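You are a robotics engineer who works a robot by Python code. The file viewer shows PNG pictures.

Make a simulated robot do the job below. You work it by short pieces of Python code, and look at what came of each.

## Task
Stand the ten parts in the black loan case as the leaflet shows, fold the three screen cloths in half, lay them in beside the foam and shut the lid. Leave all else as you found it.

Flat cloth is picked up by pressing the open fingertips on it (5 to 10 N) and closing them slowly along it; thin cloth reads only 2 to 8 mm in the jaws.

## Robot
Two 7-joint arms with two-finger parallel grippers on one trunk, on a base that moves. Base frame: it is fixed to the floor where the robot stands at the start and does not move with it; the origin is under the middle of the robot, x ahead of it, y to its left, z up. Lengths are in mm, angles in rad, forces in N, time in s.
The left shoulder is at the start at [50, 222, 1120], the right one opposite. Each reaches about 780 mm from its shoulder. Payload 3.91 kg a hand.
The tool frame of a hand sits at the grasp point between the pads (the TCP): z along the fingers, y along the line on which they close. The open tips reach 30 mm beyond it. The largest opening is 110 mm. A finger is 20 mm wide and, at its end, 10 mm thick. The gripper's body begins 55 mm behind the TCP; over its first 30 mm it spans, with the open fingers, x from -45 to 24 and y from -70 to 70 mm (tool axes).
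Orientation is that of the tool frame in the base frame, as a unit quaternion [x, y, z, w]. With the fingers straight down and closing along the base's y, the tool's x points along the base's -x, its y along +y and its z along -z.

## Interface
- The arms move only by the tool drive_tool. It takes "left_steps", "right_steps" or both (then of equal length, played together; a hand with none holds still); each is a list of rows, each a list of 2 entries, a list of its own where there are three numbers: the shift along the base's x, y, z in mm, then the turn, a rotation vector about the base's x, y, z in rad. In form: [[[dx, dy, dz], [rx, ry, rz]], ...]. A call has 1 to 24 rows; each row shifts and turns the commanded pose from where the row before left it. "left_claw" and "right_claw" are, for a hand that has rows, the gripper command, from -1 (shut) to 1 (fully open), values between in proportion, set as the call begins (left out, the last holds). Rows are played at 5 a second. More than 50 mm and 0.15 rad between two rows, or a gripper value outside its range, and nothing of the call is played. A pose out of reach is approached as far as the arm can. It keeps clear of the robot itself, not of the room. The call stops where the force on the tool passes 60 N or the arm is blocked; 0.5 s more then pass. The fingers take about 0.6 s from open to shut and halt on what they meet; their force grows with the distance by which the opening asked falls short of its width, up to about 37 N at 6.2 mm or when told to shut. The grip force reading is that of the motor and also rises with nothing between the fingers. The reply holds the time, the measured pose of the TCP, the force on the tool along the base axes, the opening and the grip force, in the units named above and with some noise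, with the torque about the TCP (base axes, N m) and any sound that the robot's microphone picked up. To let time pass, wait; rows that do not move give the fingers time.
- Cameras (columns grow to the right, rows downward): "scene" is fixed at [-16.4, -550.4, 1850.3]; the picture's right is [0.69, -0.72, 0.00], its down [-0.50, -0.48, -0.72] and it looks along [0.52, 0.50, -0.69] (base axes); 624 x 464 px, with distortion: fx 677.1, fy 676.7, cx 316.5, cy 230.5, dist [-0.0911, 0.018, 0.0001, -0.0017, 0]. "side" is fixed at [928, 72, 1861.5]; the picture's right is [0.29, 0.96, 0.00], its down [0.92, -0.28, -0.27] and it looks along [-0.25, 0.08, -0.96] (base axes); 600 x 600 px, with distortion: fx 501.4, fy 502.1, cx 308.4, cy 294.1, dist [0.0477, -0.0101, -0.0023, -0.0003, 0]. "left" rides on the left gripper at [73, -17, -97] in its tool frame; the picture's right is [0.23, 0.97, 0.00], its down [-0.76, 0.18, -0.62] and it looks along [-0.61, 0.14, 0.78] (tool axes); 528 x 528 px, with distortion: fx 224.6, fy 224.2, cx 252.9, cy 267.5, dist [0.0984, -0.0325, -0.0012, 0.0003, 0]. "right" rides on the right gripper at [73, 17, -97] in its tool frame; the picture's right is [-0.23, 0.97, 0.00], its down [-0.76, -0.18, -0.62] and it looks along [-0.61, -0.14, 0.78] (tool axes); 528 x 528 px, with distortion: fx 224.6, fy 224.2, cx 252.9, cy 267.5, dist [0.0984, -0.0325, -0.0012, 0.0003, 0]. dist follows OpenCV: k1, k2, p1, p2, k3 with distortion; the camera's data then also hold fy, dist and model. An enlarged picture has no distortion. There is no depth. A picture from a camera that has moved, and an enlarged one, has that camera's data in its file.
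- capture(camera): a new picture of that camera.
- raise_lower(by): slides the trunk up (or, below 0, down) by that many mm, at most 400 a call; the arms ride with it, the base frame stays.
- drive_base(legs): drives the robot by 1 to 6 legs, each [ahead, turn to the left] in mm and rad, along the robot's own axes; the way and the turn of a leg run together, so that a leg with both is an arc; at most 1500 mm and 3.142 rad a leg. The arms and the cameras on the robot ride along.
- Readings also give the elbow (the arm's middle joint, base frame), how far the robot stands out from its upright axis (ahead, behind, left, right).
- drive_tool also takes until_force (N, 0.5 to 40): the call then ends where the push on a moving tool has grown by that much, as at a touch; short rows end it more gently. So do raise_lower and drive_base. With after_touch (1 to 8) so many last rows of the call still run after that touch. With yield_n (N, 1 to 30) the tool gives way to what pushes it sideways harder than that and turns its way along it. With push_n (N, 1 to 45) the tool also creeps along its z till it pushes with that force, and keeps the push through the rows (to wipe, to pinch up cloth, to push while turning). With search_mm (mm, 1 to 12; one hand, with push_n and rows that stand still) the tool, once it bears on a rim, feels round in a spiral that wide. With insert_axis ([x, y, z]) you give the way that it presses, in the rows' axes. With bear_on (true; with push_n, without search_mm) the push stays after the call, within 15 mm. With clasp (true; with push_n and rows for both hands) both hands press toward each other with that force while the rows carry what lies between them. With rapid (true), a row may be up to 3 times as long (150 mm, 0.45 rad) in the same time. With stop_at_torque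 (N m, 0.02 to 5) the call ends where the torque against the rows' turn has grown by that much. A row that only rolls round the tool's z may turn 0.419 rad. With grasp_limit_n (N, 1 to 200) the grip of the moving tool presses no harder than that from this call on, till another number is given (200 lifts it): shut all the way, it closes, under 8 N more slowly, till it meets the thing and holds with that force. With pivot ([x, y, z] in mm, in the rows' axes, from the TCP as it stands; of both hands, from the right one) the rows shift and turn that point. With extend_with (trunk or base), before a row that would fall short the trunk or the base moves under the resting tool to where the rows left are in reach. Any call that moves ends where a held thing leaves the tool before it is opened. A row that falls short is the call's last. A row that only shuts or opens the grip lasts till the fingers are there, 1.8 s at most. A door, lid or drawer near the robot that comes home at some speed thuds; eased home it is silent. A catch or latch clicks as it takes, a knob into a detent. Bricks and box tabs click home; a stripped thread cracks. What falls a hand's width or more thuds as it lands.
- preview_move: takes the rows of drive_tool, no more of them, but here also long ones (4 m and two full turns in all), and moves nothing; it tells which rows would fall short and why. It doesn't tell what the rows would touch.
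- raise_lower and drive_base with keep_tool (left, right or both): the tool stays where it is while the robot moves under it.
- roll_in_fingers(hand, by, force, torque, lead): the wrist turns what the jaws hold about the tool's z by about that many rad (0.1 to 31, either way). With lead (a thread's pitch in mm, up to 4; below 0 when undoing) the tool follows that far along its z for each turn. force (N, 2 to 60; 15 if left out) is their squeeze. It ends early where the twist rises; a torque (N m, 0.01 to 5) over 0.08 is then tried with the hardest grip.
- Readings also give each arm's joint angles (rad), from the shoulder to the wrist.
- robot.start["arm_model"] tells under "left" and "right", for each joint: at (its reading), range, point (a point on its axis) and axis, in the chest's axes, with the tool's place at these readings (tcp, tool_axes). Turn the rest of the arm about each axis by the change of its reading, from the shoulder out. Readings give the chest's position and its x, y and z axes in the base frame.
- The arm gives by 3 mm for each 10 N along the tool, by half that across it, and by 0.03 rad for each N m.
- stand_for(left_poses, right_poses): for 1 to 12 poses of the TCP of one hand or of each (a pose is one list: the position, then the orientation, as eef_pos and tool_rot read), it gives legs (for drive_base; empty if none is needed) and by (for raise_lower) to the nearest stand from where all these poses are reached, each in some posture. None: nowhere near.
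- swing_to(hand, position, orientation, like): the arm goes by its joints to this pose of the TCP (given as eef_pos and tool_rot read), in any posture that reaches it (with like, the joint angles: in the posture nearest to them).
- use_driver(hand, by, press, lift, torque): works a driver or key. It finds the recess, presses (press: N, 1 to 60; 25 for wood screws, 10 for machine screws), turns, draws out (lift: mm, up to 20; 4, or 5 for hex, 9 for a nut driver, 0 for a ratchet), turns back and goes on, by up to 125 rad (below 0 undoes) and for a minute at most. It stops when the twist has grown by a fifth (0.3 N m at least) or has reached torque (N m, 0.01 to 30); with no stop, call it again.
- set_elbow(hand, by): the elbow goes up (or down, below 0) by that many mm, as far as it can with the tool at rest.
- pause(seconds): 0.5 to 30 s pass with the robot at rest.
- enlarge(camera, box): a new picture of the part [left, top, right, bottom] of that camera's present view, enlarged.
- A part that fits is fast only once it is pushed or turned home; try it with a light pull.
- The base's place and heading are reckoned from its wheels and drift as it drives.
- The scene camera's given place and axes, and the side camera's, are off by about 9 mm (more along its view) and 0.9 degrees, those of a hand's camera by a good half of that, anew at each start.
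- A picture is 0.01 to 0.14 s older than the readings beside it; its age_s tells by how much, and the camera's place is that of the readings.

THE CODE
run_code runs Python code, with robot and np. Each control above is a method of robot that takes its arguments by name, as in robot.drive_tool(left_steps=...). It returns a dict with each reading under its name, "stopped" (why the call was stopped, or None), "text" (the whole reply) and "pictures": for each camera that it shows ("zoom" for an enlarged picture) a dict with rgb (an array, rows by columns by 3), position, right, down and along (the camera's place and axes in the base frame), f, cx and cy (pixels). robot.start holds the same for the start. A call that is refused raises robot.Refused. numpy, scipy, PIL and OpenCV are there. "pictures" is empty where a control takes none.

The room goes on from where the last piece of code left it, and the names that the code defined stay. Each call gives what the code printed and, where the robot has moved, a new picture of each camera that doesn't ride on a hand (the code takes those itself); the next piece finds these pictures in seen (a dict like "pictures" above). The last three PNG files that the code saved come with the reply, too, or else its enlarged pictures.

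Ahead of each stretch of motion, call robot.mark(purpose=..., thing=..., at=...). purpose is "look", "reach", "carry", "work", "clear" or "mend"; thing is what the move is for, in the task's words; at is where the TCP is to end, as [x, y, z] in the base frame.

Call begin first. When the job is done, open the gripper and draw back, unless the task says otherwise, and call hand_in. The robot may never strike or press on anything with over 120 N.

Request:
begin()

```text
The code runs in /workdir/runs/start0.
t: 0.0
left_eef_pos: [352.5, 197.0, 1015.2]
left_tool_rot: [-0.001, 1.0, 0.0, 0.0]
left_ft_force: [0.0, 0.0, 0.0]
left_moment: [0.0, 0.0, 0.0]
left_finger_gap: 110.0
left_grasp_force: 0.1
left_joint angles: [2.056, 0.951, -1.813, 2.145, 1.887, -1.553, 1.161]
left_elbow: [219.0, 453.0, 1204.0]
right_eef_pos: [389.1, -107.7, 1060.1]
right_tool_rot: [0.001, 1.0, 0.001, 0.0]
right_ft_force: [0.0, 0.0, 0.0]
right_moment: [0.0, 0.0, 0.0]
right_finger_gap: 110.0
right_grasp_force: 0.0
right_joint angles: [1.916, 0.607, -1.546, 1.868, -1.232, 1.696, -1.855]
right_elbow: [290.0, -376.0, 1207.0]
trunk travel left (down, up): [-362.0, 120.0]
robot x, y, heading: [1.1, -0.3, -0.002]
stands out: [430.0, 290.0, 520.0, 430.0]
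chest position: [-0.0, -0.0, 1120.1]
chest axes: [[1.0, 0.0, 0.0], [0.0, 1.0, 0.0], [0.0, 0.0, 1.0]]
at 0 s; pictures: scene, side
```

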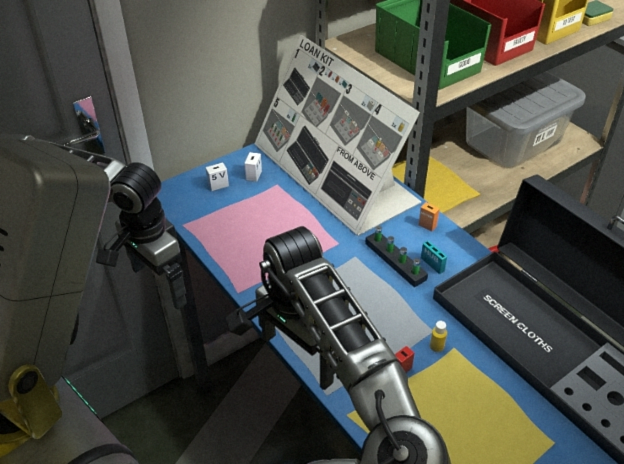

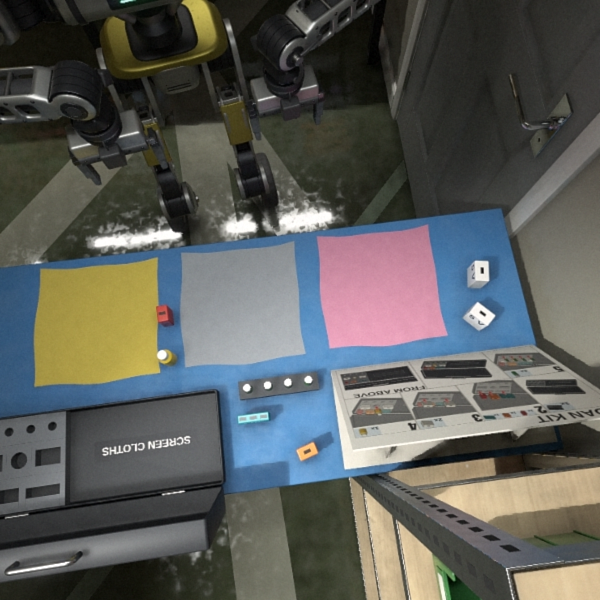

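```python
import numpy as np, cv2
from PIL import Image
print(robot.start.keys())
print({k:(v if k!='rgb' else v.shape) for k,v in robot.start['pictures']['scene'].items()})
def save(p,name):
    Image.fromarray(p['rgb']).save(name)
r=robot.enlarge(camera='scene',box=[250,30,430,240]); print(r['pictures'].keys()); print({k:(v if k!='rgb' else v.shape) for k,v in r['pictures']['zoom'].items()})
save(r['pictures']['zoom'],'a.png')
r=robot.enlarge(camera='side',box=[325,335,600,475]); save(r['pictures']['zoom'],'b.png')
r=robot.enlarge(camera='side',box=[0,370,240,600]); save(r['pictures']['zoom'],'c.png')
```

```text
dict_keys(['stopped', 'text', 't', 'left_eef_pos', 'left_tool_rot', 'left_ft_force', 'left_moment', 'left_finger_gap', 'left_grasp_force', 'left_joint angles', 'left_elbow', 'right_eef_pos', 'right_tool_rot', 'right_ft_force', 'right_moment', 'right_finger_gap', 'right_grasp_force', 'right_joint angles', 'right_elbow', 'trunk travel left (down, up)', 'robot x, y, heading', 'stands out', 'chest position', 'chest axes', 'pictures', 'arm_model'])
{'position': array([ -16.4, -550.4, 1850.3]), 'right': array([ 0.6942, -0.7198,  0.    ]), 'down': array([-0.4963, -0.4787, -0.7242]), 'along': array([ 0.5212,  0.5028, -0.6896]), 'f': 677.1, 'cx': 316.5, 'cy': 230.5, 'fy': 676.7, 'dist': array([-0.0911,  0.018 ,  0.0001, -0.0017,  0.    ]), 'model': 'radial', 'age_s': 0.12, 'rgb': (464, 624, 3)}
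dict_keys(['zoom'])
{'position': array([ -16.4, -550.4, 1850.3]), 'right': array([ 0.6942, -0.7198,  0.    ]), 'down': array([-0.4963, -0.4787, -0.7242]), 'along': array([ 0.5212,  0.5028, -0.6896]), 'f': 1461.0, 'cx': 260.2, 'cy': 437.7, 'age_s': 0.12, 'rgb': (458, 624, 3)}
at 0 s; pictures: a.png, b.png, c.png
```

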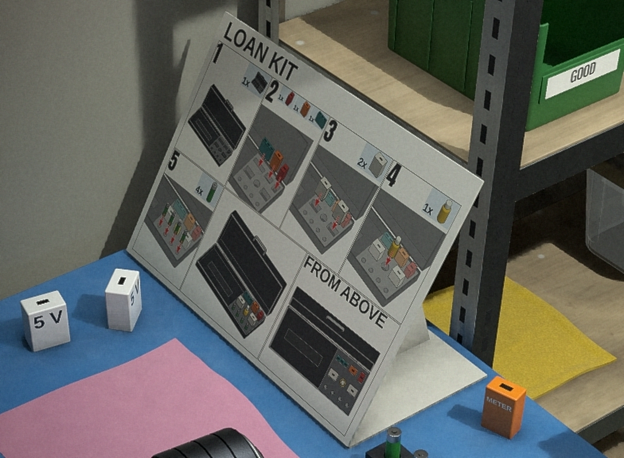

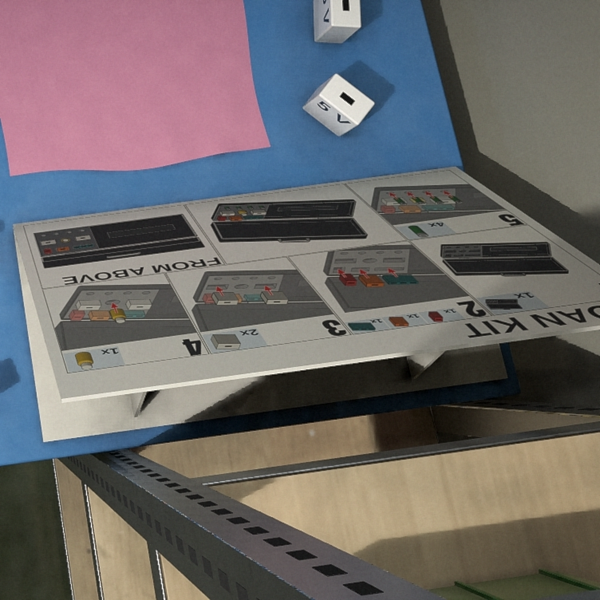

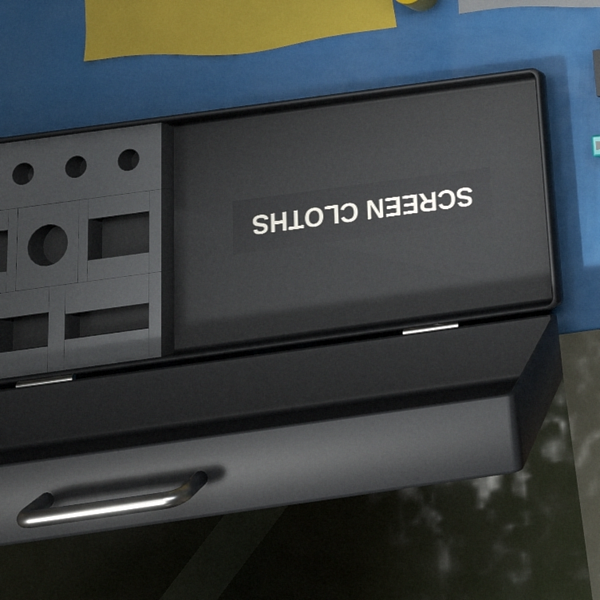

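```python
def zoom(cam,box,name=None):
    r=robot.enlarge(camera=cam,box=box); p=r['pictures']['zoom']
    if name: save(p,name)
    return p
z=zoom('scene',[290,55,375,135],'a.png'); print(z['f'],z['rgb'].shape)
z=zoom('scene',[335,90,420,185],'b.png')
z=zoom('scene',[315,140,395,225],'c.png')
```

```text
3825.4 (458, 624, 3)
at 0 s; pictures: a.png, b.png, c.png
```

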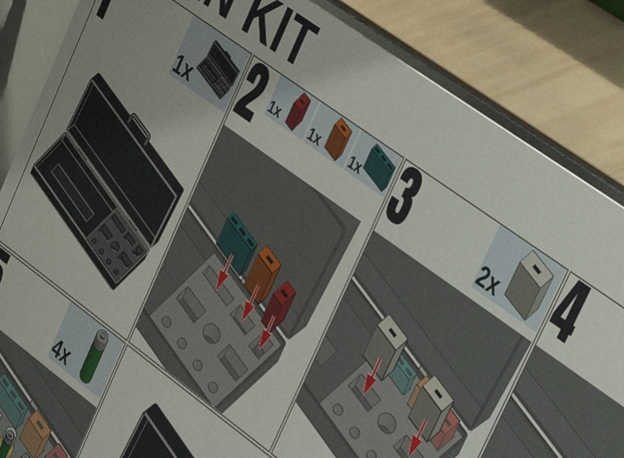

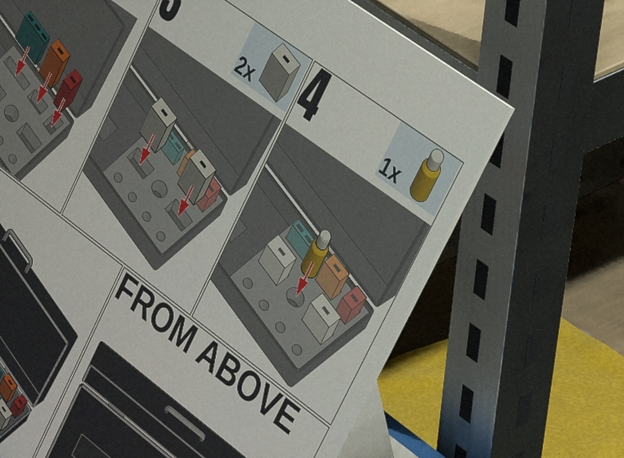

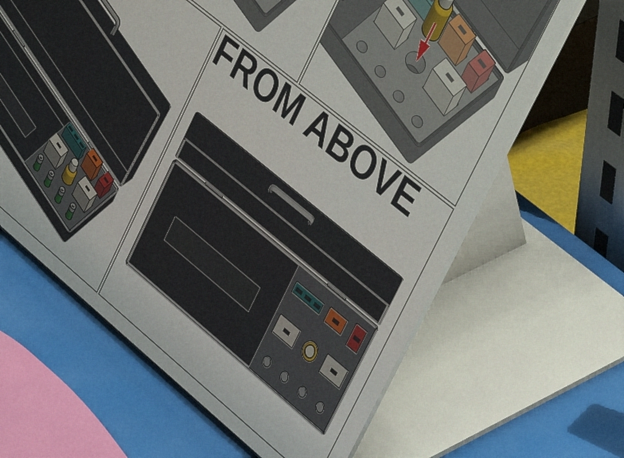

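```python
z=zoom('side',[335,360,425,440],'a.png'); print(z['f'],z['rgb'].shape)
z=zoom('side',[405,350,495,430],'b.png')
z=zoom('side',[470,345,560,425],'c.png')
```

```text
3352.1 (600, 600, 3)
at 0 s; pictures: a.png, b.png, c.png
```

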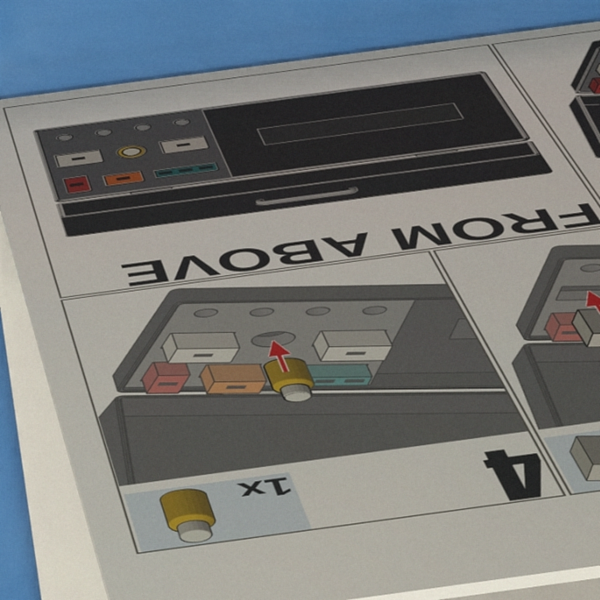

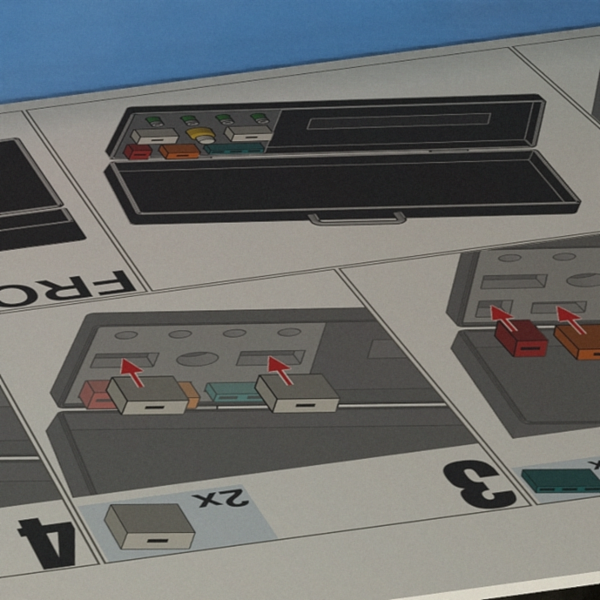

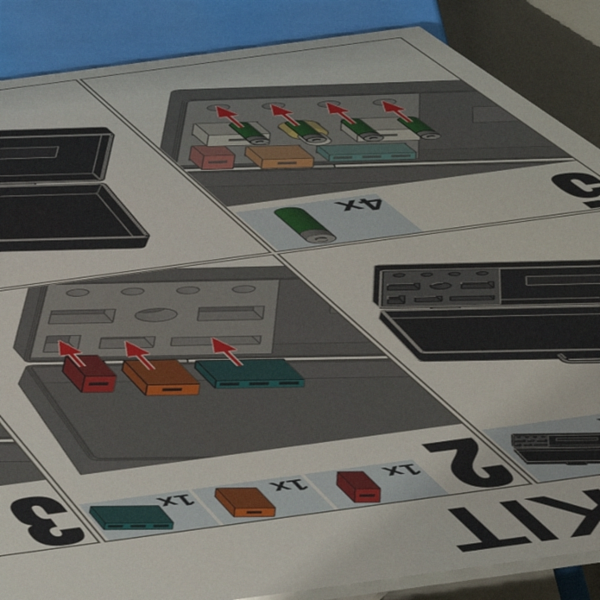

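```python
z=zoom('side',[230,360,330,470],'a.png'); print(z['f'],z['rgb'].shape)
z=zoom('side',[120,290,210,380],'b.png')
z=zoom('side',[435,250,525,340],'c.png')
```

```text
2753.0 (600, 600, 3)
at 0 s; pictures: a.png, b.png, c.png
```

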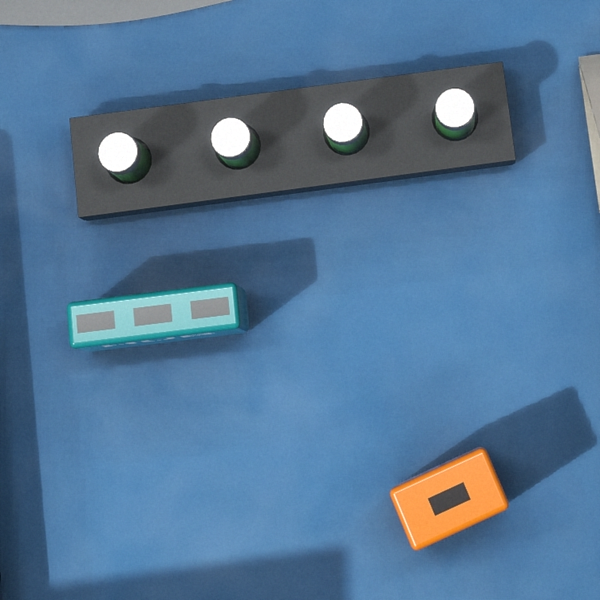

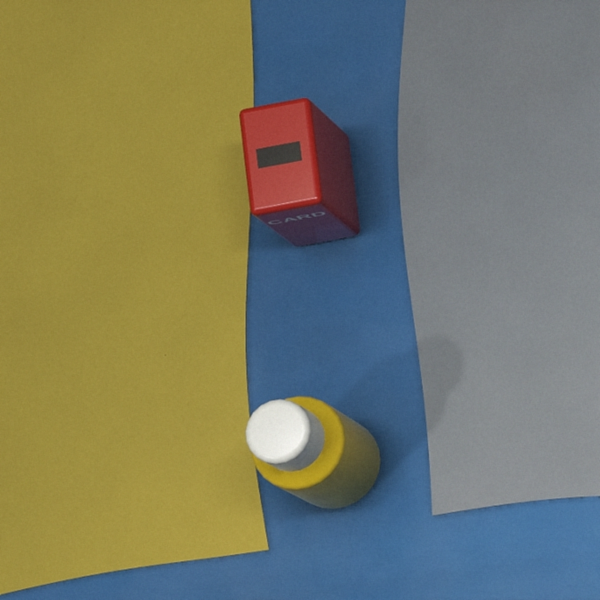

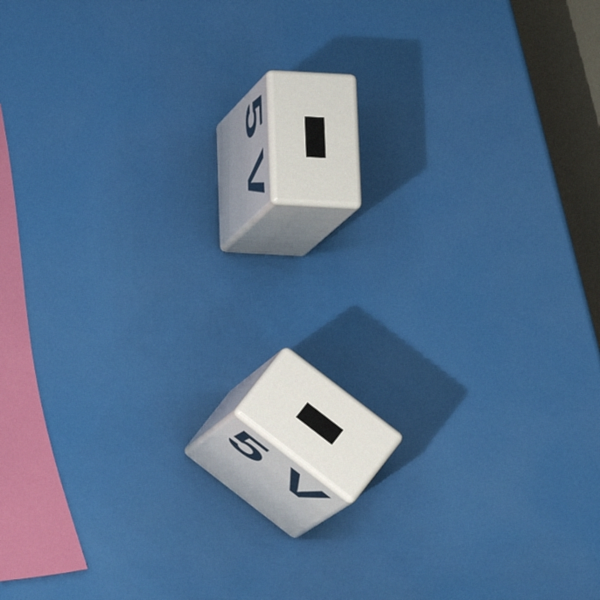

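```python
z=zoom('scene',[355,195,460,290],'a.png'); print(z['f'],z['rgb'].shape)
z=zoom('scene',[370,305,470,380],'b.png')
z=zoom('scene',[190,135,290,210],'c.png')
```

```text
3249.4 (458, 624, 3)
at 0 s; pictures: a.png, b.png, c.png
```

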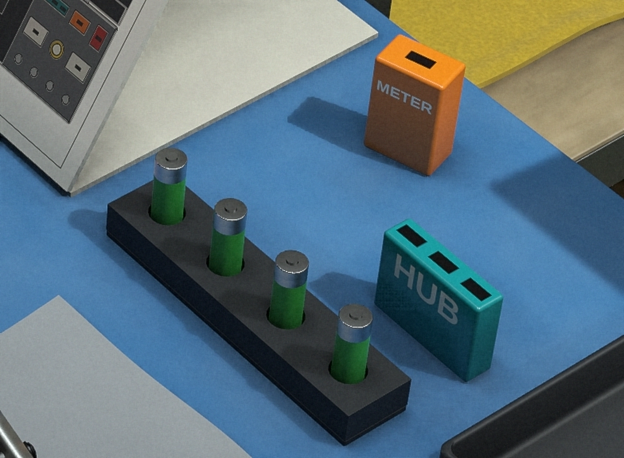

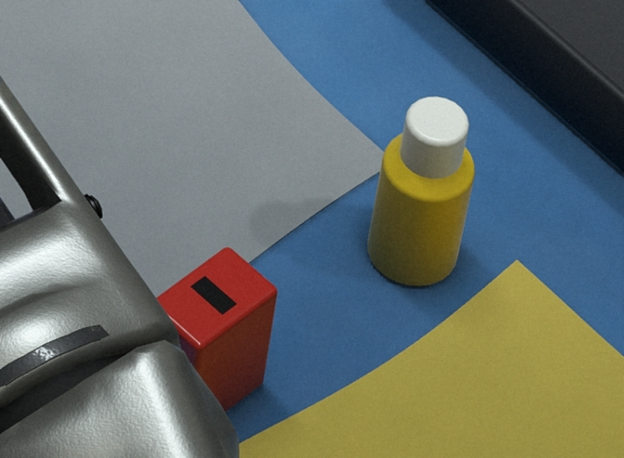

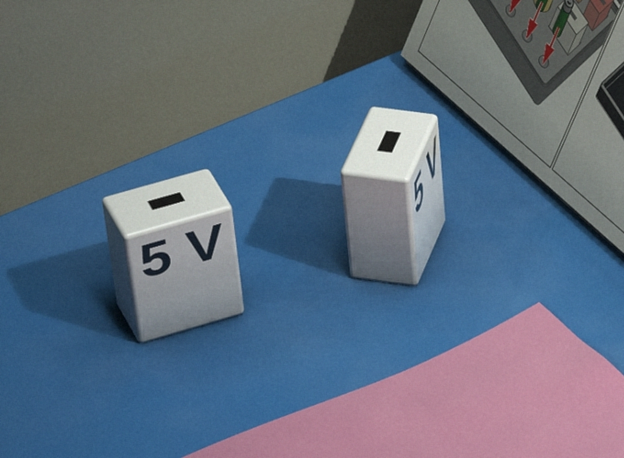

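```python
z=zoom('scene',[420,160,624,464],'a.png'); print(z['f'],z['rgb'].shape)
L0=robot.capture(camera='left')['pictures']['left']; save(L0,'b.png')
R0=robot.capture(camera='right')['pictures']['right']; save(R0,'c.png')
print({k:v for k,v in R0.items() if k!='rgb'})
print(robot.start['arm_model'])
```

```text
991.2 (458, 624, 3)
{'position': array([ 315.7,  -90.4, 1157.3]), 'right': array([2.280e-01, 9.737e-01, 5.000e-04]), 'down': array([ 0.7617, -0.1787,  0.6228]), 'along': array([ 0.6065, -0.1417, -0.7824]), 'f': 224.6, 'cx': 252.9, 'cy': 267.5, 'fy': 224.2, 'dist': array([ 0.0984, -0.0325, -0.0012,  0.0003,  0.    ]), 'model': 'radial', 'age_s': 0.02}
{'left': {'at': [2.0553, 0.95051, -1.81357, 2.14466, 1.88757, -1.55422, 1.15977], 'range': [[-1.15192, 2.96706], [-0.40143, 2.56563], [-2.56563, 2.56563], [0.03491, 2.51327], [-2.86234, 2.86234], [-2.00713, 2.00713], [-3.00197, 3.00197]], 'point': [[50.0, 157.8, 0.0], [50.0, 222.2, 0.0], [95.9, 294.9, 24.2], [219.3, 453.1, 83.7], [273.8, 376.3, 88.4], [352.4, 196.9, 85.1], [352.4, 196.9, 30.1]], 'axis': [[0.0, -1.0, 0.0], [-0.4658, 0.0, 0.8849], [-0.5144, -0.8137, -0.2708], [0.279, 0.1398, -0.9501], [-0.4017, 0.9156, 0.0168], [-0.9158, -0.4017, -0.0002], [-0.0001, -0.0002, 1.0]], 'slides': [False, False, False, False, False, False, False], 'tcp': [352.4, 197.0, -104.9], 'tool_axes': [[-1.0, -0.0024, -0.0001], [-0.0024, 1.0, 0.0002], [0.0001, 0.0002, -1.0]]}, 'right': {'at': [1.91707, 0.6079, -1.54671, 1.8668, -1.23168, 1.69576, -1.85598], 'range': [[-1.15192, 2.96706], [-0.40143, 2.56563], [-2.56563, 2.56563], [0.03491, 2.51327], [-2.86234, 2.86234], [-2.00713, 2.00713], [-3.00197, 3.00197]], 'point': [[50.0, -157.8, 0.0], [50.0, -222.2, 0.0], [118.9, -273.2, 24.9], [290.4, -375.8, 87.2], [334.1, -294.2, 105.4], [389.1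, -107.9, 130.0], [389.1, -107.8, 75.0]], 'axis': [[0.0, -1.0, 0.0], [0.3393, 0.0, -0.9407], [0.7722, -0.5711, 0.2786], [-0.3522, -0.0197, 0.9357], [0.2807, 0.9515, 0.1257], [-0.9591, 0.2829, 0.0004], [-0.0001, 0.0011, -1.0]], 'slides': [False, False, False, False, False, False, False], 'tcp': [389.1, -107.7, -60.0], 'tool_axes': [[-1.0, 0.0017, 0.0001], [0.0017, 1.0, 0.0011], [-0.0001, 0.0011, -1.0]]}}
at 0 s; pictures: a.png, b.png, c.png
```

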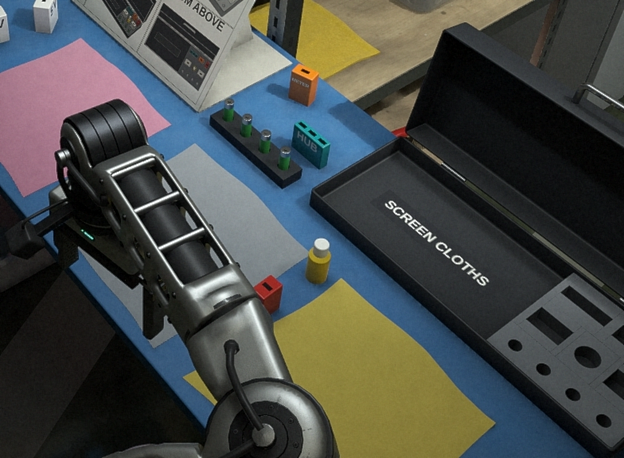

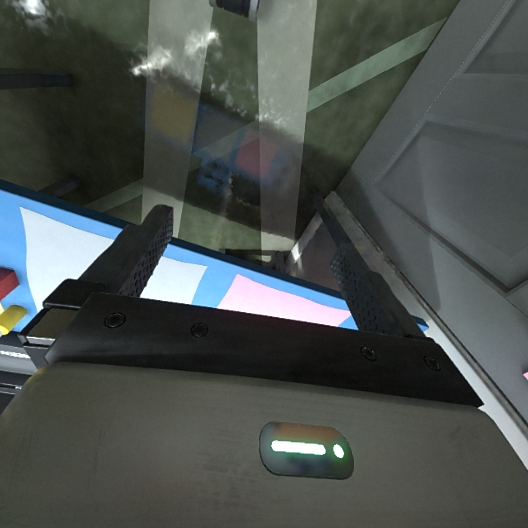

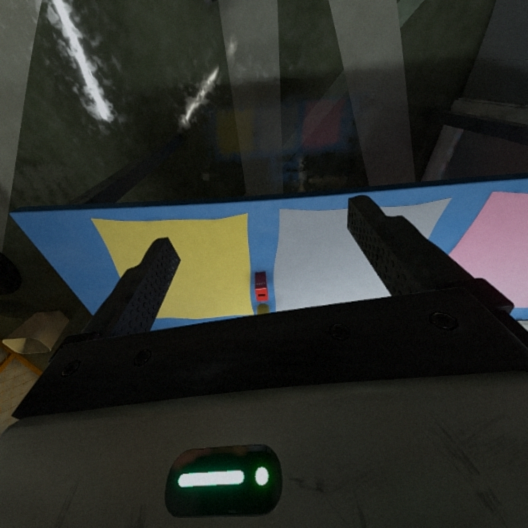

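```python
from scipy.spatial.transform import Rotation as Rot
np.set_printoptions(precision=1,suppress=True,linewidth=160)
def Rc(p): 
    R=np.array([p['right'],p['down'],p['along']],float)
    u,s,vt=np.linalg.svd(R); return u@vt
def Kc(p): return np.array([[p['f'],0,p['cx']],[0,p.get('fy',p['f']),p['cy']],[0,0,1.]])
def Dc(p): return np.array(p.get('dist',np.zeros(5)),float)
def ray(p,uv):
    n=cv2.undistortPointsIter(np.array([[uv]],float),Kc(p),Dc(p),None,None,(cv2.TERM_CRITERIA_COUNT|cv2.TERM_CRITERIA_EPS,100,1e-9))[0,0]
    d=Rc(p).T@np.array([n[0],n[1],1.]); return np.array(p['position'],float),d/np.linalg.norm(d)
def proj(p,X):
    X=np.atleast_2d(np.array(X,float)); Y=(X-p['position'])@Rc(p).T
    uv,_=cv2.projectPoints(Y,np.zeros(3),np.zeros(3),Kc(p),Dc(p)); return uv[:,0,:].squeeze()
def onz(p,uv,z):
    o,d=ray(p,uv); return o+d*(z-o[2])/d[2]
def tri(*obs):
    A=np.zeros((3,3));b=np.zeros(3);rs=[]
    for p,uv in obs:
        o,d=ray(p,uv);M=np.eye(3)-np.outer(d,d);A+=M;b+=M@o;rs.append((o,M))
    X=np.linalg.solve(A,b); return X,[round(float(np.linalg.norm(M@(X-o))),1) for o,M in rs]
S0=robot.start['pictures']['scene'];T0=robot.start['pictures']['side']
Z={}
Z['s_bat']=zoom('scene',[355,195,460,290]);Z['s_bot']=zoom('scene',[370,305,470,380]);Z['s_chg']=zoom('scene',[190,135,290,210])
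Z['t_bat']=zoom('side',[230,360,330,470]);Z['t_bot']=zoom('side',[120,290,210,380]);Z['t_chg']=zoom('side',[435,250,525,340])
pairs={
'meter':(('s_bat',(420,59.5)),('t_bat',(449,498))),
'hub':(('s_bat',(443,262)),('t_bat',(152.5,314.5))),
'b1':(('s_bat',(171,158)),('t_bat',(454,107))),
'b2':(('s_bat',(231,209)),('t_bat',(343,122))),
'b3':(('s_bat',(292,261)),('t_bat',(230.5,136.5))),
'b4':(('s_bat',(356,315)),('t_bat',(118,151))),
'card':(('s_bot',(213.5,294.5)),('t_bot',(279,154))),
'bottle':(('s_bot',(437,120)),('t_bot',(278,431))),
'ycorner':(('s_bot',(517,260)),('t_bot',(269,549))),
'gcorner':(('s_bot',(386,152)),('t_bot',(432,515))),
'chgA':(('s_chg',(166,201)),('t_chg',(315,137))),
'chgB':(('s_chg',(389.5,141.5)),('t_chg',(319.5,423.5))),
'pcorner':(('s_chg',(540,302)),('t_chg',(88,569))),
}
for k,v in pairs.items(): print(k,*tri(*[(Z[a],uv) for a,uv in v]))
```

```text
meter [964.1  53.9 851.4] [7.3, 7.3]
hub [872.9 -29.6 842.7] [6.5, 6.5]
b1 [834.5  94.6 850.9] [7.2, 7.2]
b2 [828.   54.5 850.4] [7.1, 7.1]
b3 [821.1  14.3 850.7] [6.8, 6.8]
b4 [814.3 -26.  850.9] [6.6, 6.6]
card [ 615.8 -153.8  847.9] [5.2, 5.2]
bottle [ 703.9 -168.7  864.2] [5.3, 5.3]
ycorner [ 724.5 -195.2  797.8] [5.3, 5.3]
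gcorner [ 728.9 -141.6  801.2] [3.9, 3.9]
chgA [723.7 506.5 855.6] [9.1, 9.1]
chgB [810.1 473.3 854.4] [9.5, 9.5]
pcorner [826.6 407.1 799.3] [9.3, 9.3]
at 0 s; pictures: 023_zoom.png, 024_zoom.png, 025_zoom.png
```

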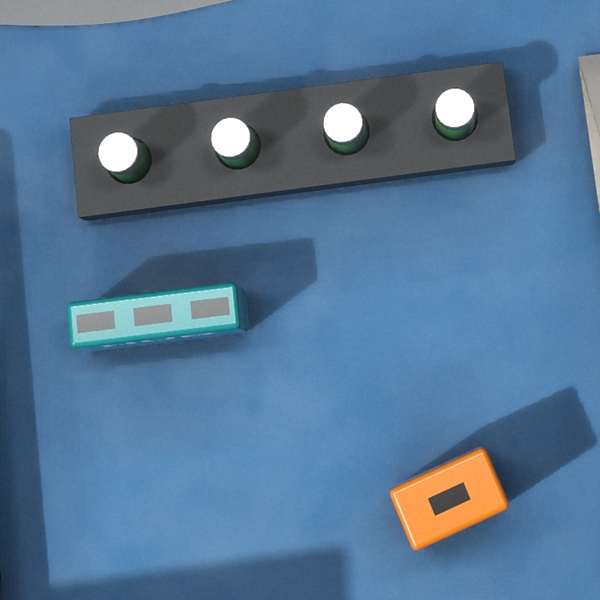

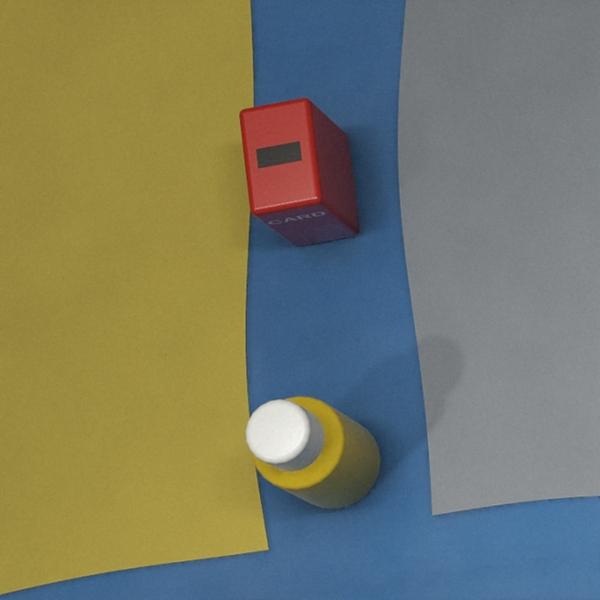

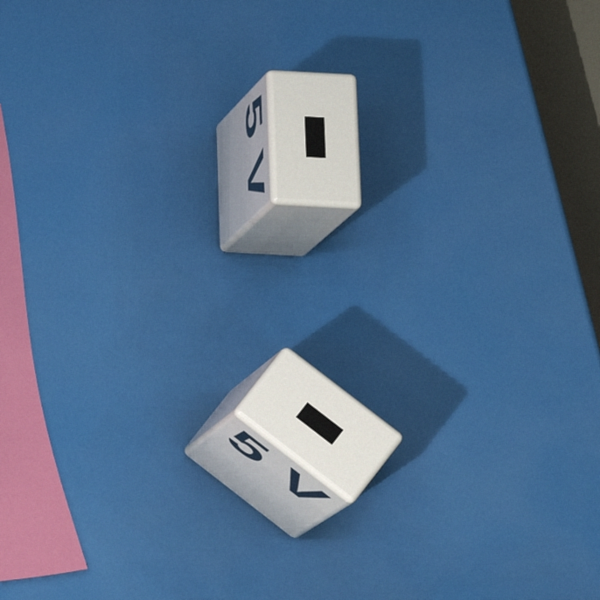

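```python
Z['s_foam']=zoom('scene',[524,330,624,464],'a.png')
Z['t_foam']=zoom('side',[0,400,100,525],'b.png')
Z['s_caseL']=zoom('scene',[425,165,575,325],'c.png')
for n,uv in dict(y1=(41,269),y2=(157,258),y3=(159,372),y4=(34,386),g1=(181,253),g2=(295,241),g3=(305,353),g4=(185,366),p1=(317,236),p2=(428,225),p3=(446,335),p4=(329,348),tabL=(501,209),tabR=(0,267),tabB=(225,493),tabB2=(350,478),leafA=(331,370),leafB=(534,346)).items(): print(n,onz(T0,uv,800))
```

```text
y1 [ 425.4 -390.5  800. ]
y2 [ 471.6 -143.4  800. ]
y3 [ 720.4 -192.7  800. ]
y4 [ 674.4 -442.8  800. ]
g1 [475.2 -89.8 800. ]
g2 [520.4 162.6 800. ]
g3 [770.4 111.7 800. ]
g4 [ 723.9 -138.1  800. ]
p1 [523.2 213.7 800. ]
p2 [570.6 463.  800. ]
p3 [819.8 412.  800. ]
p4 [774.8 163.8 800. ]
tabL [582.2 634.7 800. ]
tabR [ 396.  -473.8  800. ]
tabB [ 989.7 -117.8  800. ]
tabB2 [1034.5  126.3  800. ]
leafA [820.5 153.9 800. ]
leafB [894.8 580.5 800. ]
at 0 s; pictures: a.png, b.png, c.png
```

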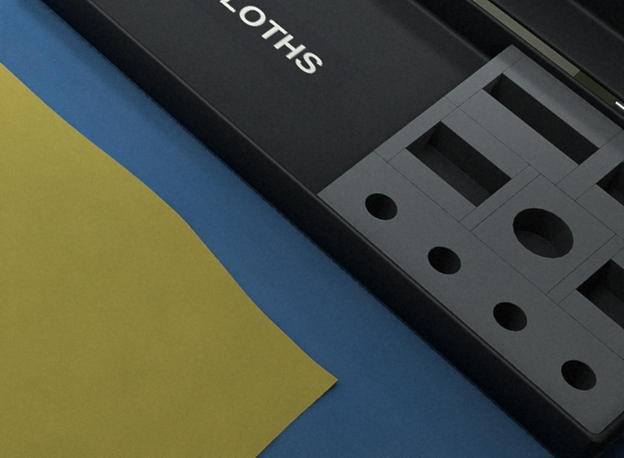

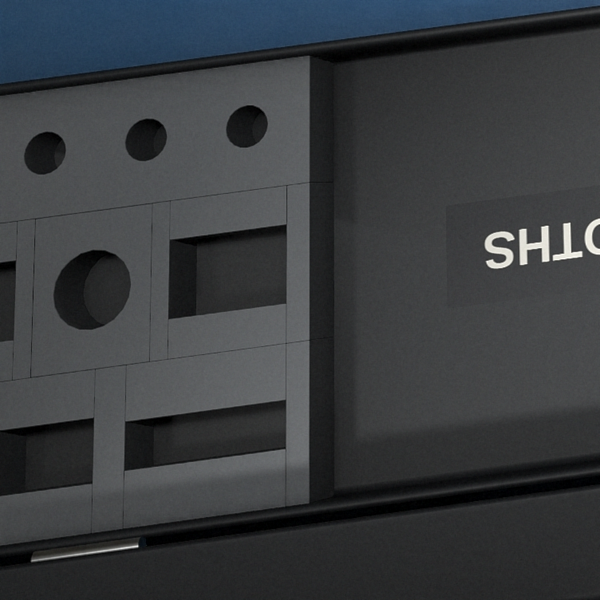

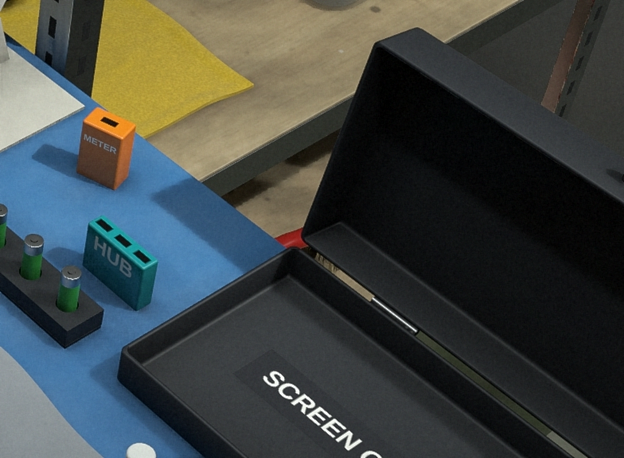

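```python
Z['t_rob']=zoom('side',[40,0,340,280],'a.png')
Z['t_rh']=zoom('side',[55,100,175,200],'b.png')
Z['t_lh']=zoom('side',[235,50,335,140],'c.png')
```

```text
at 0 s; pictures: a.png, b.png, c.png
```

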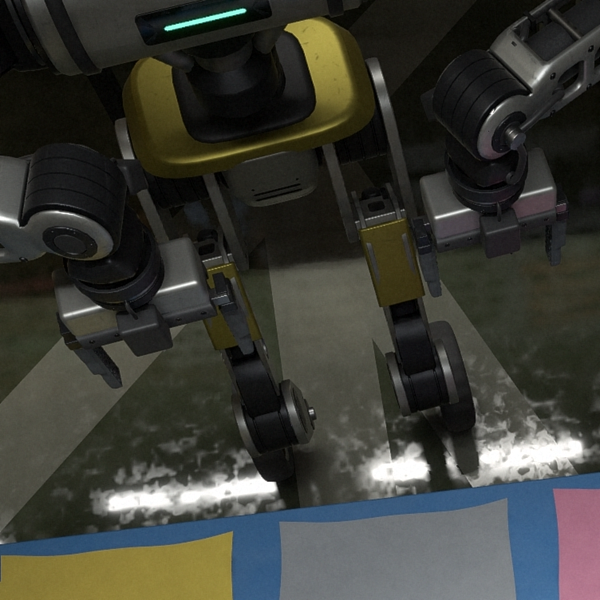

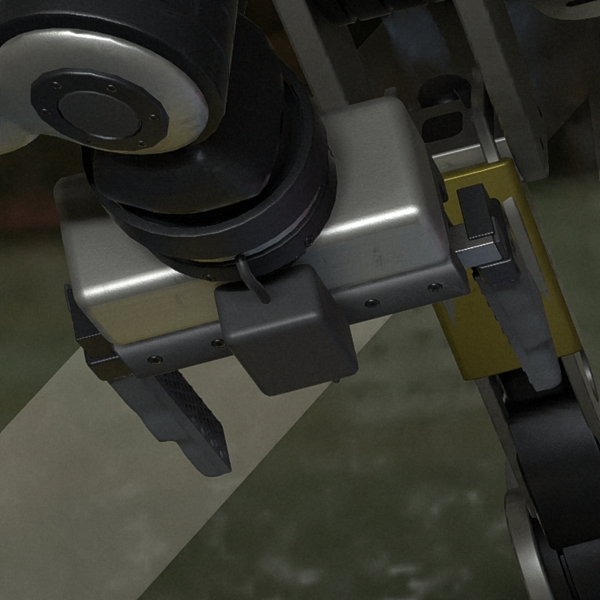

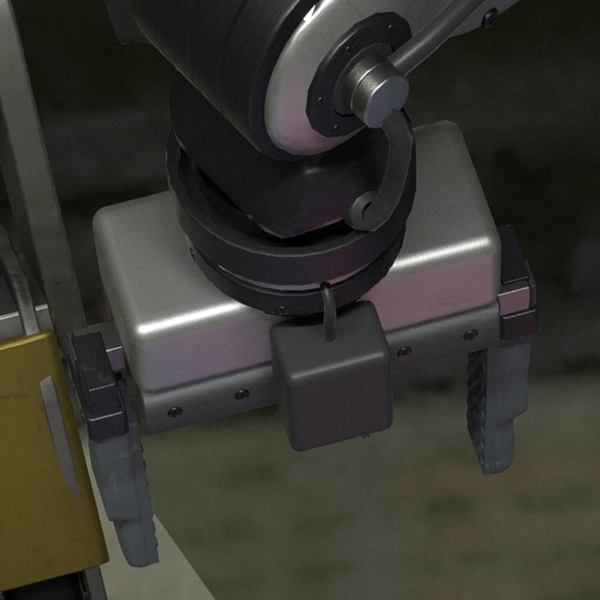

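```python
Z['s_rh']=zoom('scene',[215,270,365,400],'a.png')
Z['s_lh']=zoom('scene',[90,200,220,320],'b.png')
Z['r_tab']=zoom('right',[190,190,330,330],'c.png')
```

```text
at 0 s; pictures: a.png, b.png, c.png
```

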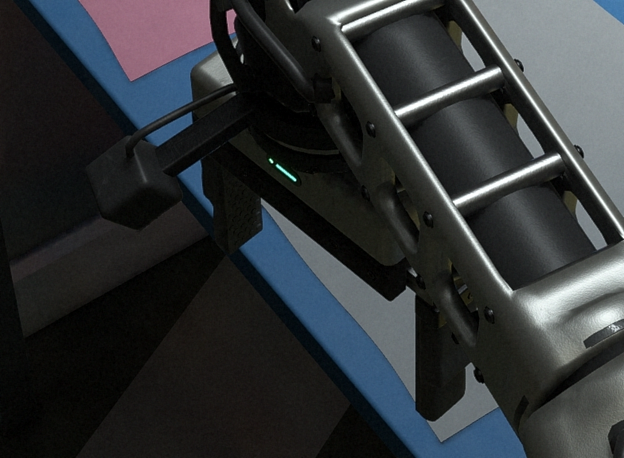

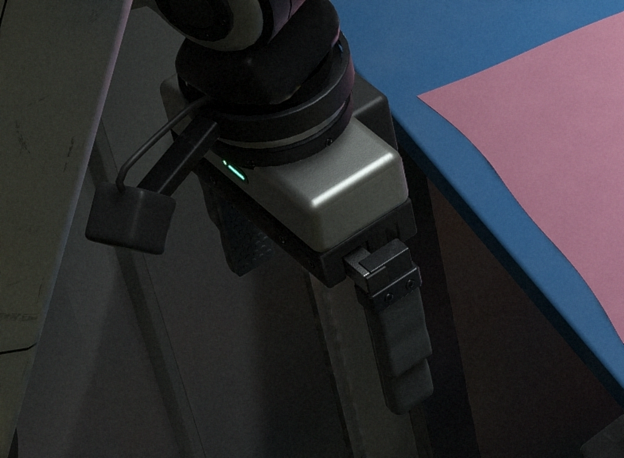

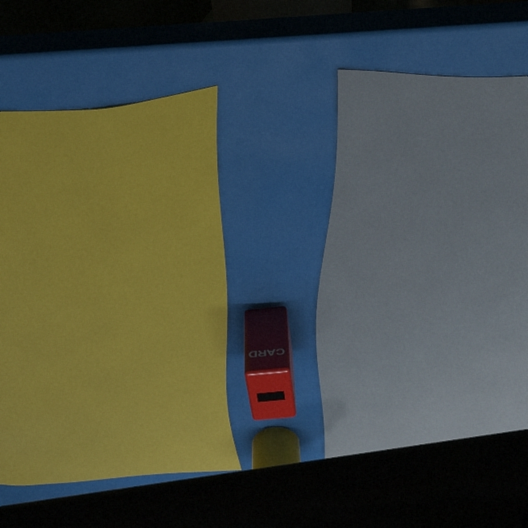

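```python
from PIL import ImageDraw
def pose(r,h): return np.array(r[h+'_eef_pos'],float),Rot.from_quat(r[h+'_tool_rot']).as_matrix()
def tips(r,h):
    p,R=pose(r,h);g=r[h+'_finger_gap']/2
    return np.array([p+R@np.array([x,s*(g+t),30]) for s in(-1,1) for x,t in((-10,0),(10,0),(10,10),(-10,10))])
def over(p,pts,name,scale=1,gam=1.0,lines=None):
    im=Image.fromarray((255*(p['rgb']/255.)**gam).astype(np.uint8)); im=im.resize((im.width*scale,im.height*scale),Image.LANCZOS); d=ImageDraw.Draw(im)
    if pts is not None and len(pts):
        for u,v in np.atleast_2d(proj(p,pts)):
            u=(u+.5)*scale-.5;v=(v+.5)*scale-.5
            d.line([u-3,v,u+3,v],fill=(255,0,255));d.line([u,v-3,u,v+3],fill=(255,0,255))
    for L in (lines or []):
        uv=(np.atleast_2d(proj(p,L))+.5)*scale-.5
        d.line([tuple(x) for x in uv],fill=(0,255,0))
    im.save(name)
st=robot.start
over(Z['t_rh'],tips(st,'right'),'a.png',gam=.6);over(Z['t_lh'],tips(st,'left'),'b.png',gam=.6);over(Z['s_lh'],tips(st,'left'),'c.png',gam=.5)
for k,h in (('t_rh','right'),('t_lh','left'),('s_lh','left'),('s_rh','right')): print(k,proj(Z[k],tips(st,h)).round(0).tolist())
```

```text
t_rh [[225.0, 458.0], [215.0, 410.0], [187.0, 417.0], [197.0, 465.0], [524.0, 380.0], [512.0, 333.0], [539.0, 326.0], [551.0, 373.0]]
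t_lh [[150.0, 546.0], [133.0, 495.0], [104.0, 502.0], [120.0, 553.0], [470.0, 461.0], [453.0, 411.0], [481.0, 403.0], [499.0, 453.0]]
s_lh [[400.0, 356.0], [363.0, 380.0], [377.0, 392.0], [414.0, 368.0], [254.0, 232.0], [219.0, 255.0], [206.0, 244.0], [242.0, 222.0]]
s_rh [[427.0, 351.0], [394.0, 381.0], [411.0, 395.0], [445.0, 366.0], [245.0, 204.0], [211.0, 230.0], [196.0, 217.0], [230.0, 191.0]]
at 0 s; pictures: a.png, b.png, c.png
```

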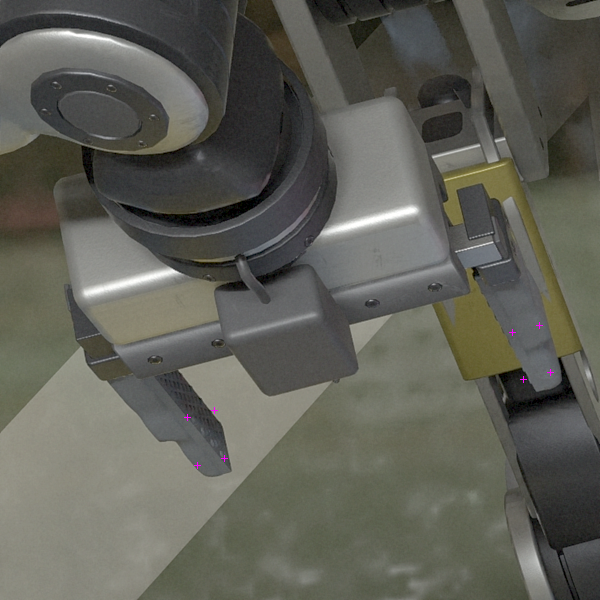

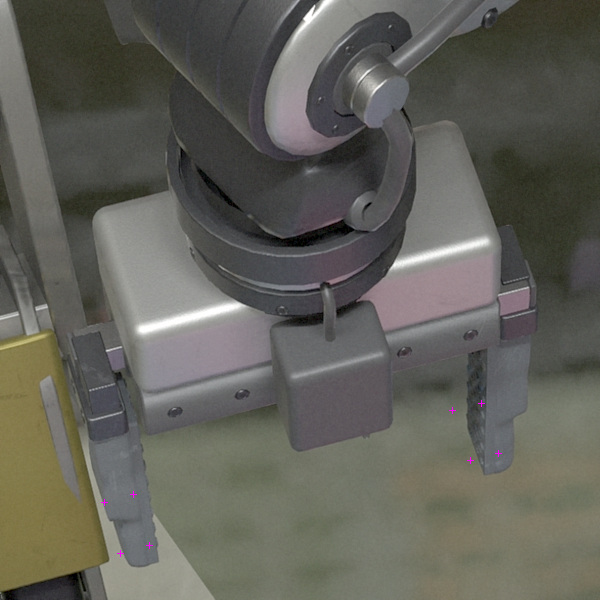

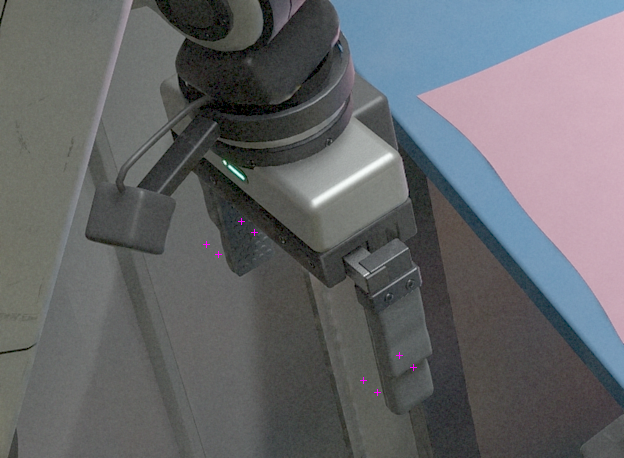

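```python
C0=dict(y1=(41,269),y2=(157,258),y3=(159,372),y4=(34,386),g1=(181,253),g2=(295,241),g3=(305,353),g4=(185,366),p1=(317,236),p2=(428,225),p3=(446,335),p4=(329,348),tabL=(501,209))
P0={n:onz(T0,uv,800) for n,uv in C0.items()}
def zoom_at(cam,base,X,half=50):
    u,v=proj(base,X);H,W=base['rgb'].shape[:2]
    hx=half*W/max(W,H);hy=half*H/max(W,H)
    u=min(max(u,hx),W-hx);v=min(max(v,hy),H-hy)
    return zoom(cam,[int(u-hx),int(v-hy),int(u+hx),int(v+hy)])
def montage(items,name,r=40,sc=2,cols=5,gam=.8):
    tiles=[]
    for lab,p,uv in items:
        u,v=int(round(uv[0])),int(round(uv[1]))
        im=Image.fromarray((255*(p['rgb']/255.)**gam).astype(np.uint8)).crop((u-r,v-r,u+r,v+r)).resize((2*r*sc,2*r*sc),Image.BICUBIC)
        d=ImageDraw.Draw(im);cx=(uv[0]-(u-r)+.5)*sc-.5;cy=(uv[1]-(v-r)+.5)*sc-.5
        for a,b in((4,12),(-12,-4)):
            d.line([cx+a,cy,cx+b,cy],fill=(255,0,0));d.line([cx,cy+a,cx,cy+b],fill=(255,0,0))
        d.text((2,2),lab,fill=(255,255,255));tiles.append(im)
    rows=(len(tiles)+cols-1)//cols;w=2*r*sc
    M=Image.new('RGB',(cols*w,rows*w))
    for i,t in enumerate(tiles):M.paste(t,((i%cols)*w,(i//cols)*w))
    M.save(name)
def corner(p,uv,search=30):
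    g=p['rgb'].astype(np.float32);g=cv2.GaussianBlur(g,(0,0),1.0)
    ch=(g[...,0]-g[...,2])/(g.sum(2)+30)*300   # red minus blue: cloth against the blue table
    resp=cv2.cornerMinEigenVal(ch,7,3)
    u,v=int(uv[0]),int(uv[1]);m=np.zeros_like(resp);m[max(v-search,0):v+search,max(u-search,0):u+search]=1
    y,x=np.unravel_index(np.argmax(resp*m),resp.shape)
    c=cv2.cornerSubPix(ch,np.array([[[x,y]]],np.float32),(7,7),(-1,-1),(3,50,1e-3))[0,0]
    return c
OB=[]  # (camera key, picture, point name, uv)
for cam,base,names,half,srch in (('side',T0,list(C0),50,20),('scene',S0,['y2','y3','y4','g1','g3','g4','p1','p2','p3','p4'],52,60),('right',R0,['y1','y2','y3','y4','g1','g2','p1'],66,35),('left',L0,['g1','g2','p1'],66,35)):
    it=[]
    for n in names:
        z=zoom_at(cam,base,P0[n],half);c=corner(z,proj(z,P0[n]),srch);it.append((cam+n,z,c));OB.append([cam,z,n,c])
    if cam=='side': montage(it,'a.png')
    elif cam=='scene': montage(it,'b.png')
    elif cam=='right': itr=it
    else: montage(itr+it,'c.png')
```

```text
at 0 s; pictures: a.png, b.png, c.png
```

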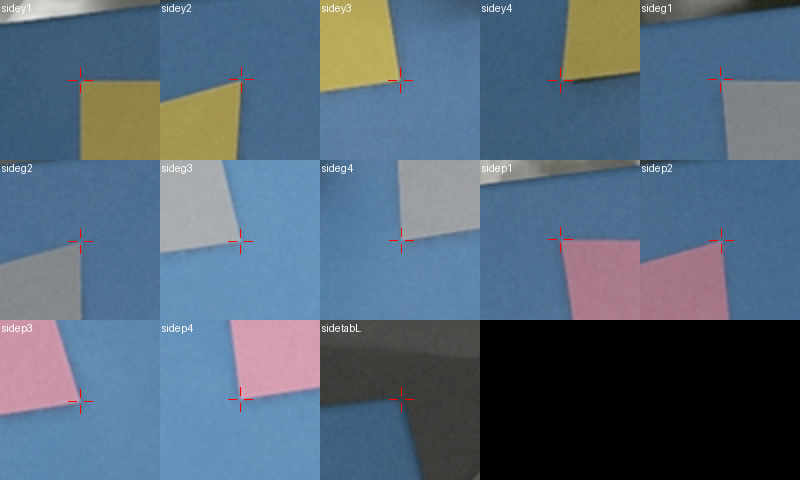

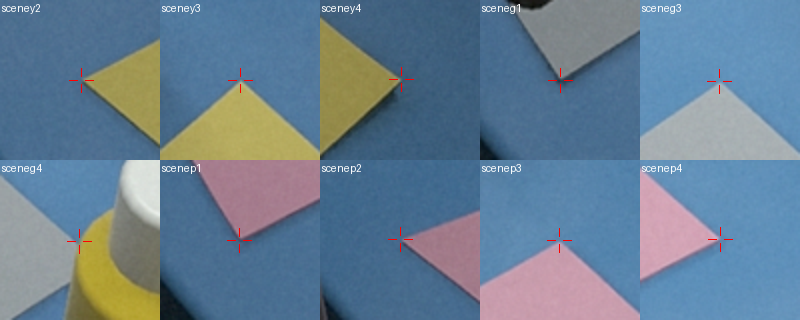

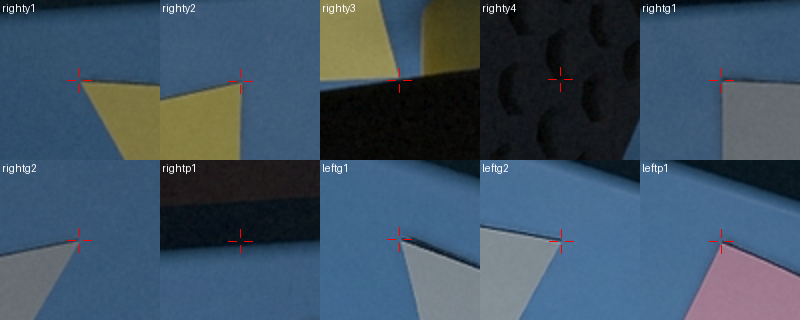

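```python
OB=[o for o in OB if (o[0],o[2]) not in (('right','y4'),('right','p1'),('right','y3'))]
Z['r_f1']=zoom('right',[120,215,208,303]);Z['r_f2']=zoom('right',[325,175,413,263]);Z['l_f1']=zoom('left',[115,185,203,273]);Z['l_f2']=zoom('left',[295,180,383,268])
ims=[]
for k,h in(('r_f1','right'),('r_f2','right'),('l_f1','left'),('l_f2','left')):
    over(Z[k],tips(st,h),'t.png',gam=.5);ims.append(np.array(Image.open('t.png')));print(k,proj(Z[k],tips(st,h)).round(0).tolist())
Image.fromarray(np.hstack(ims[:2])).save('a.png');Image.fromarray(np.hstack(ims[2:])).save('b.png')
import os;os.remove('t.png')
```

```text
r_f1 [[353.0, 289.0], [276.0, 148.0], [193.0, 165.0], [275.0, 304.0], [1311.0, 105.0], [1312.0, -70.0], [1419.0, -92.0], [1408.0, 87.0]]
r_f2 [[-864.0, 528.0], [-943.0, 385.0], [-1027.0, 403.0], [-943.0, 544.0], [107.0, 342.0], [108.0, 164.0], [216.0, 141.0], [206.0, 323.0]]
l_f1 [[290.0, 278.0], [288.0, 100.0], [180.0, 77.0], [191.0, 258.0], [1260.0, 468.0], [1338.0, 324.0], [1423.0, 342.0], [1339.0, 483.0]]
l_f2 [[-779.0, 308.0], [-780.0, 130.0], [-888.0, 107.0], [-877.0, 289.0], [192.0, 498.0], [270.0, 354.0], [355.0, 372.0], [270.0, 513.0]]
at 0 s; pictures: a.png, b.png
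```

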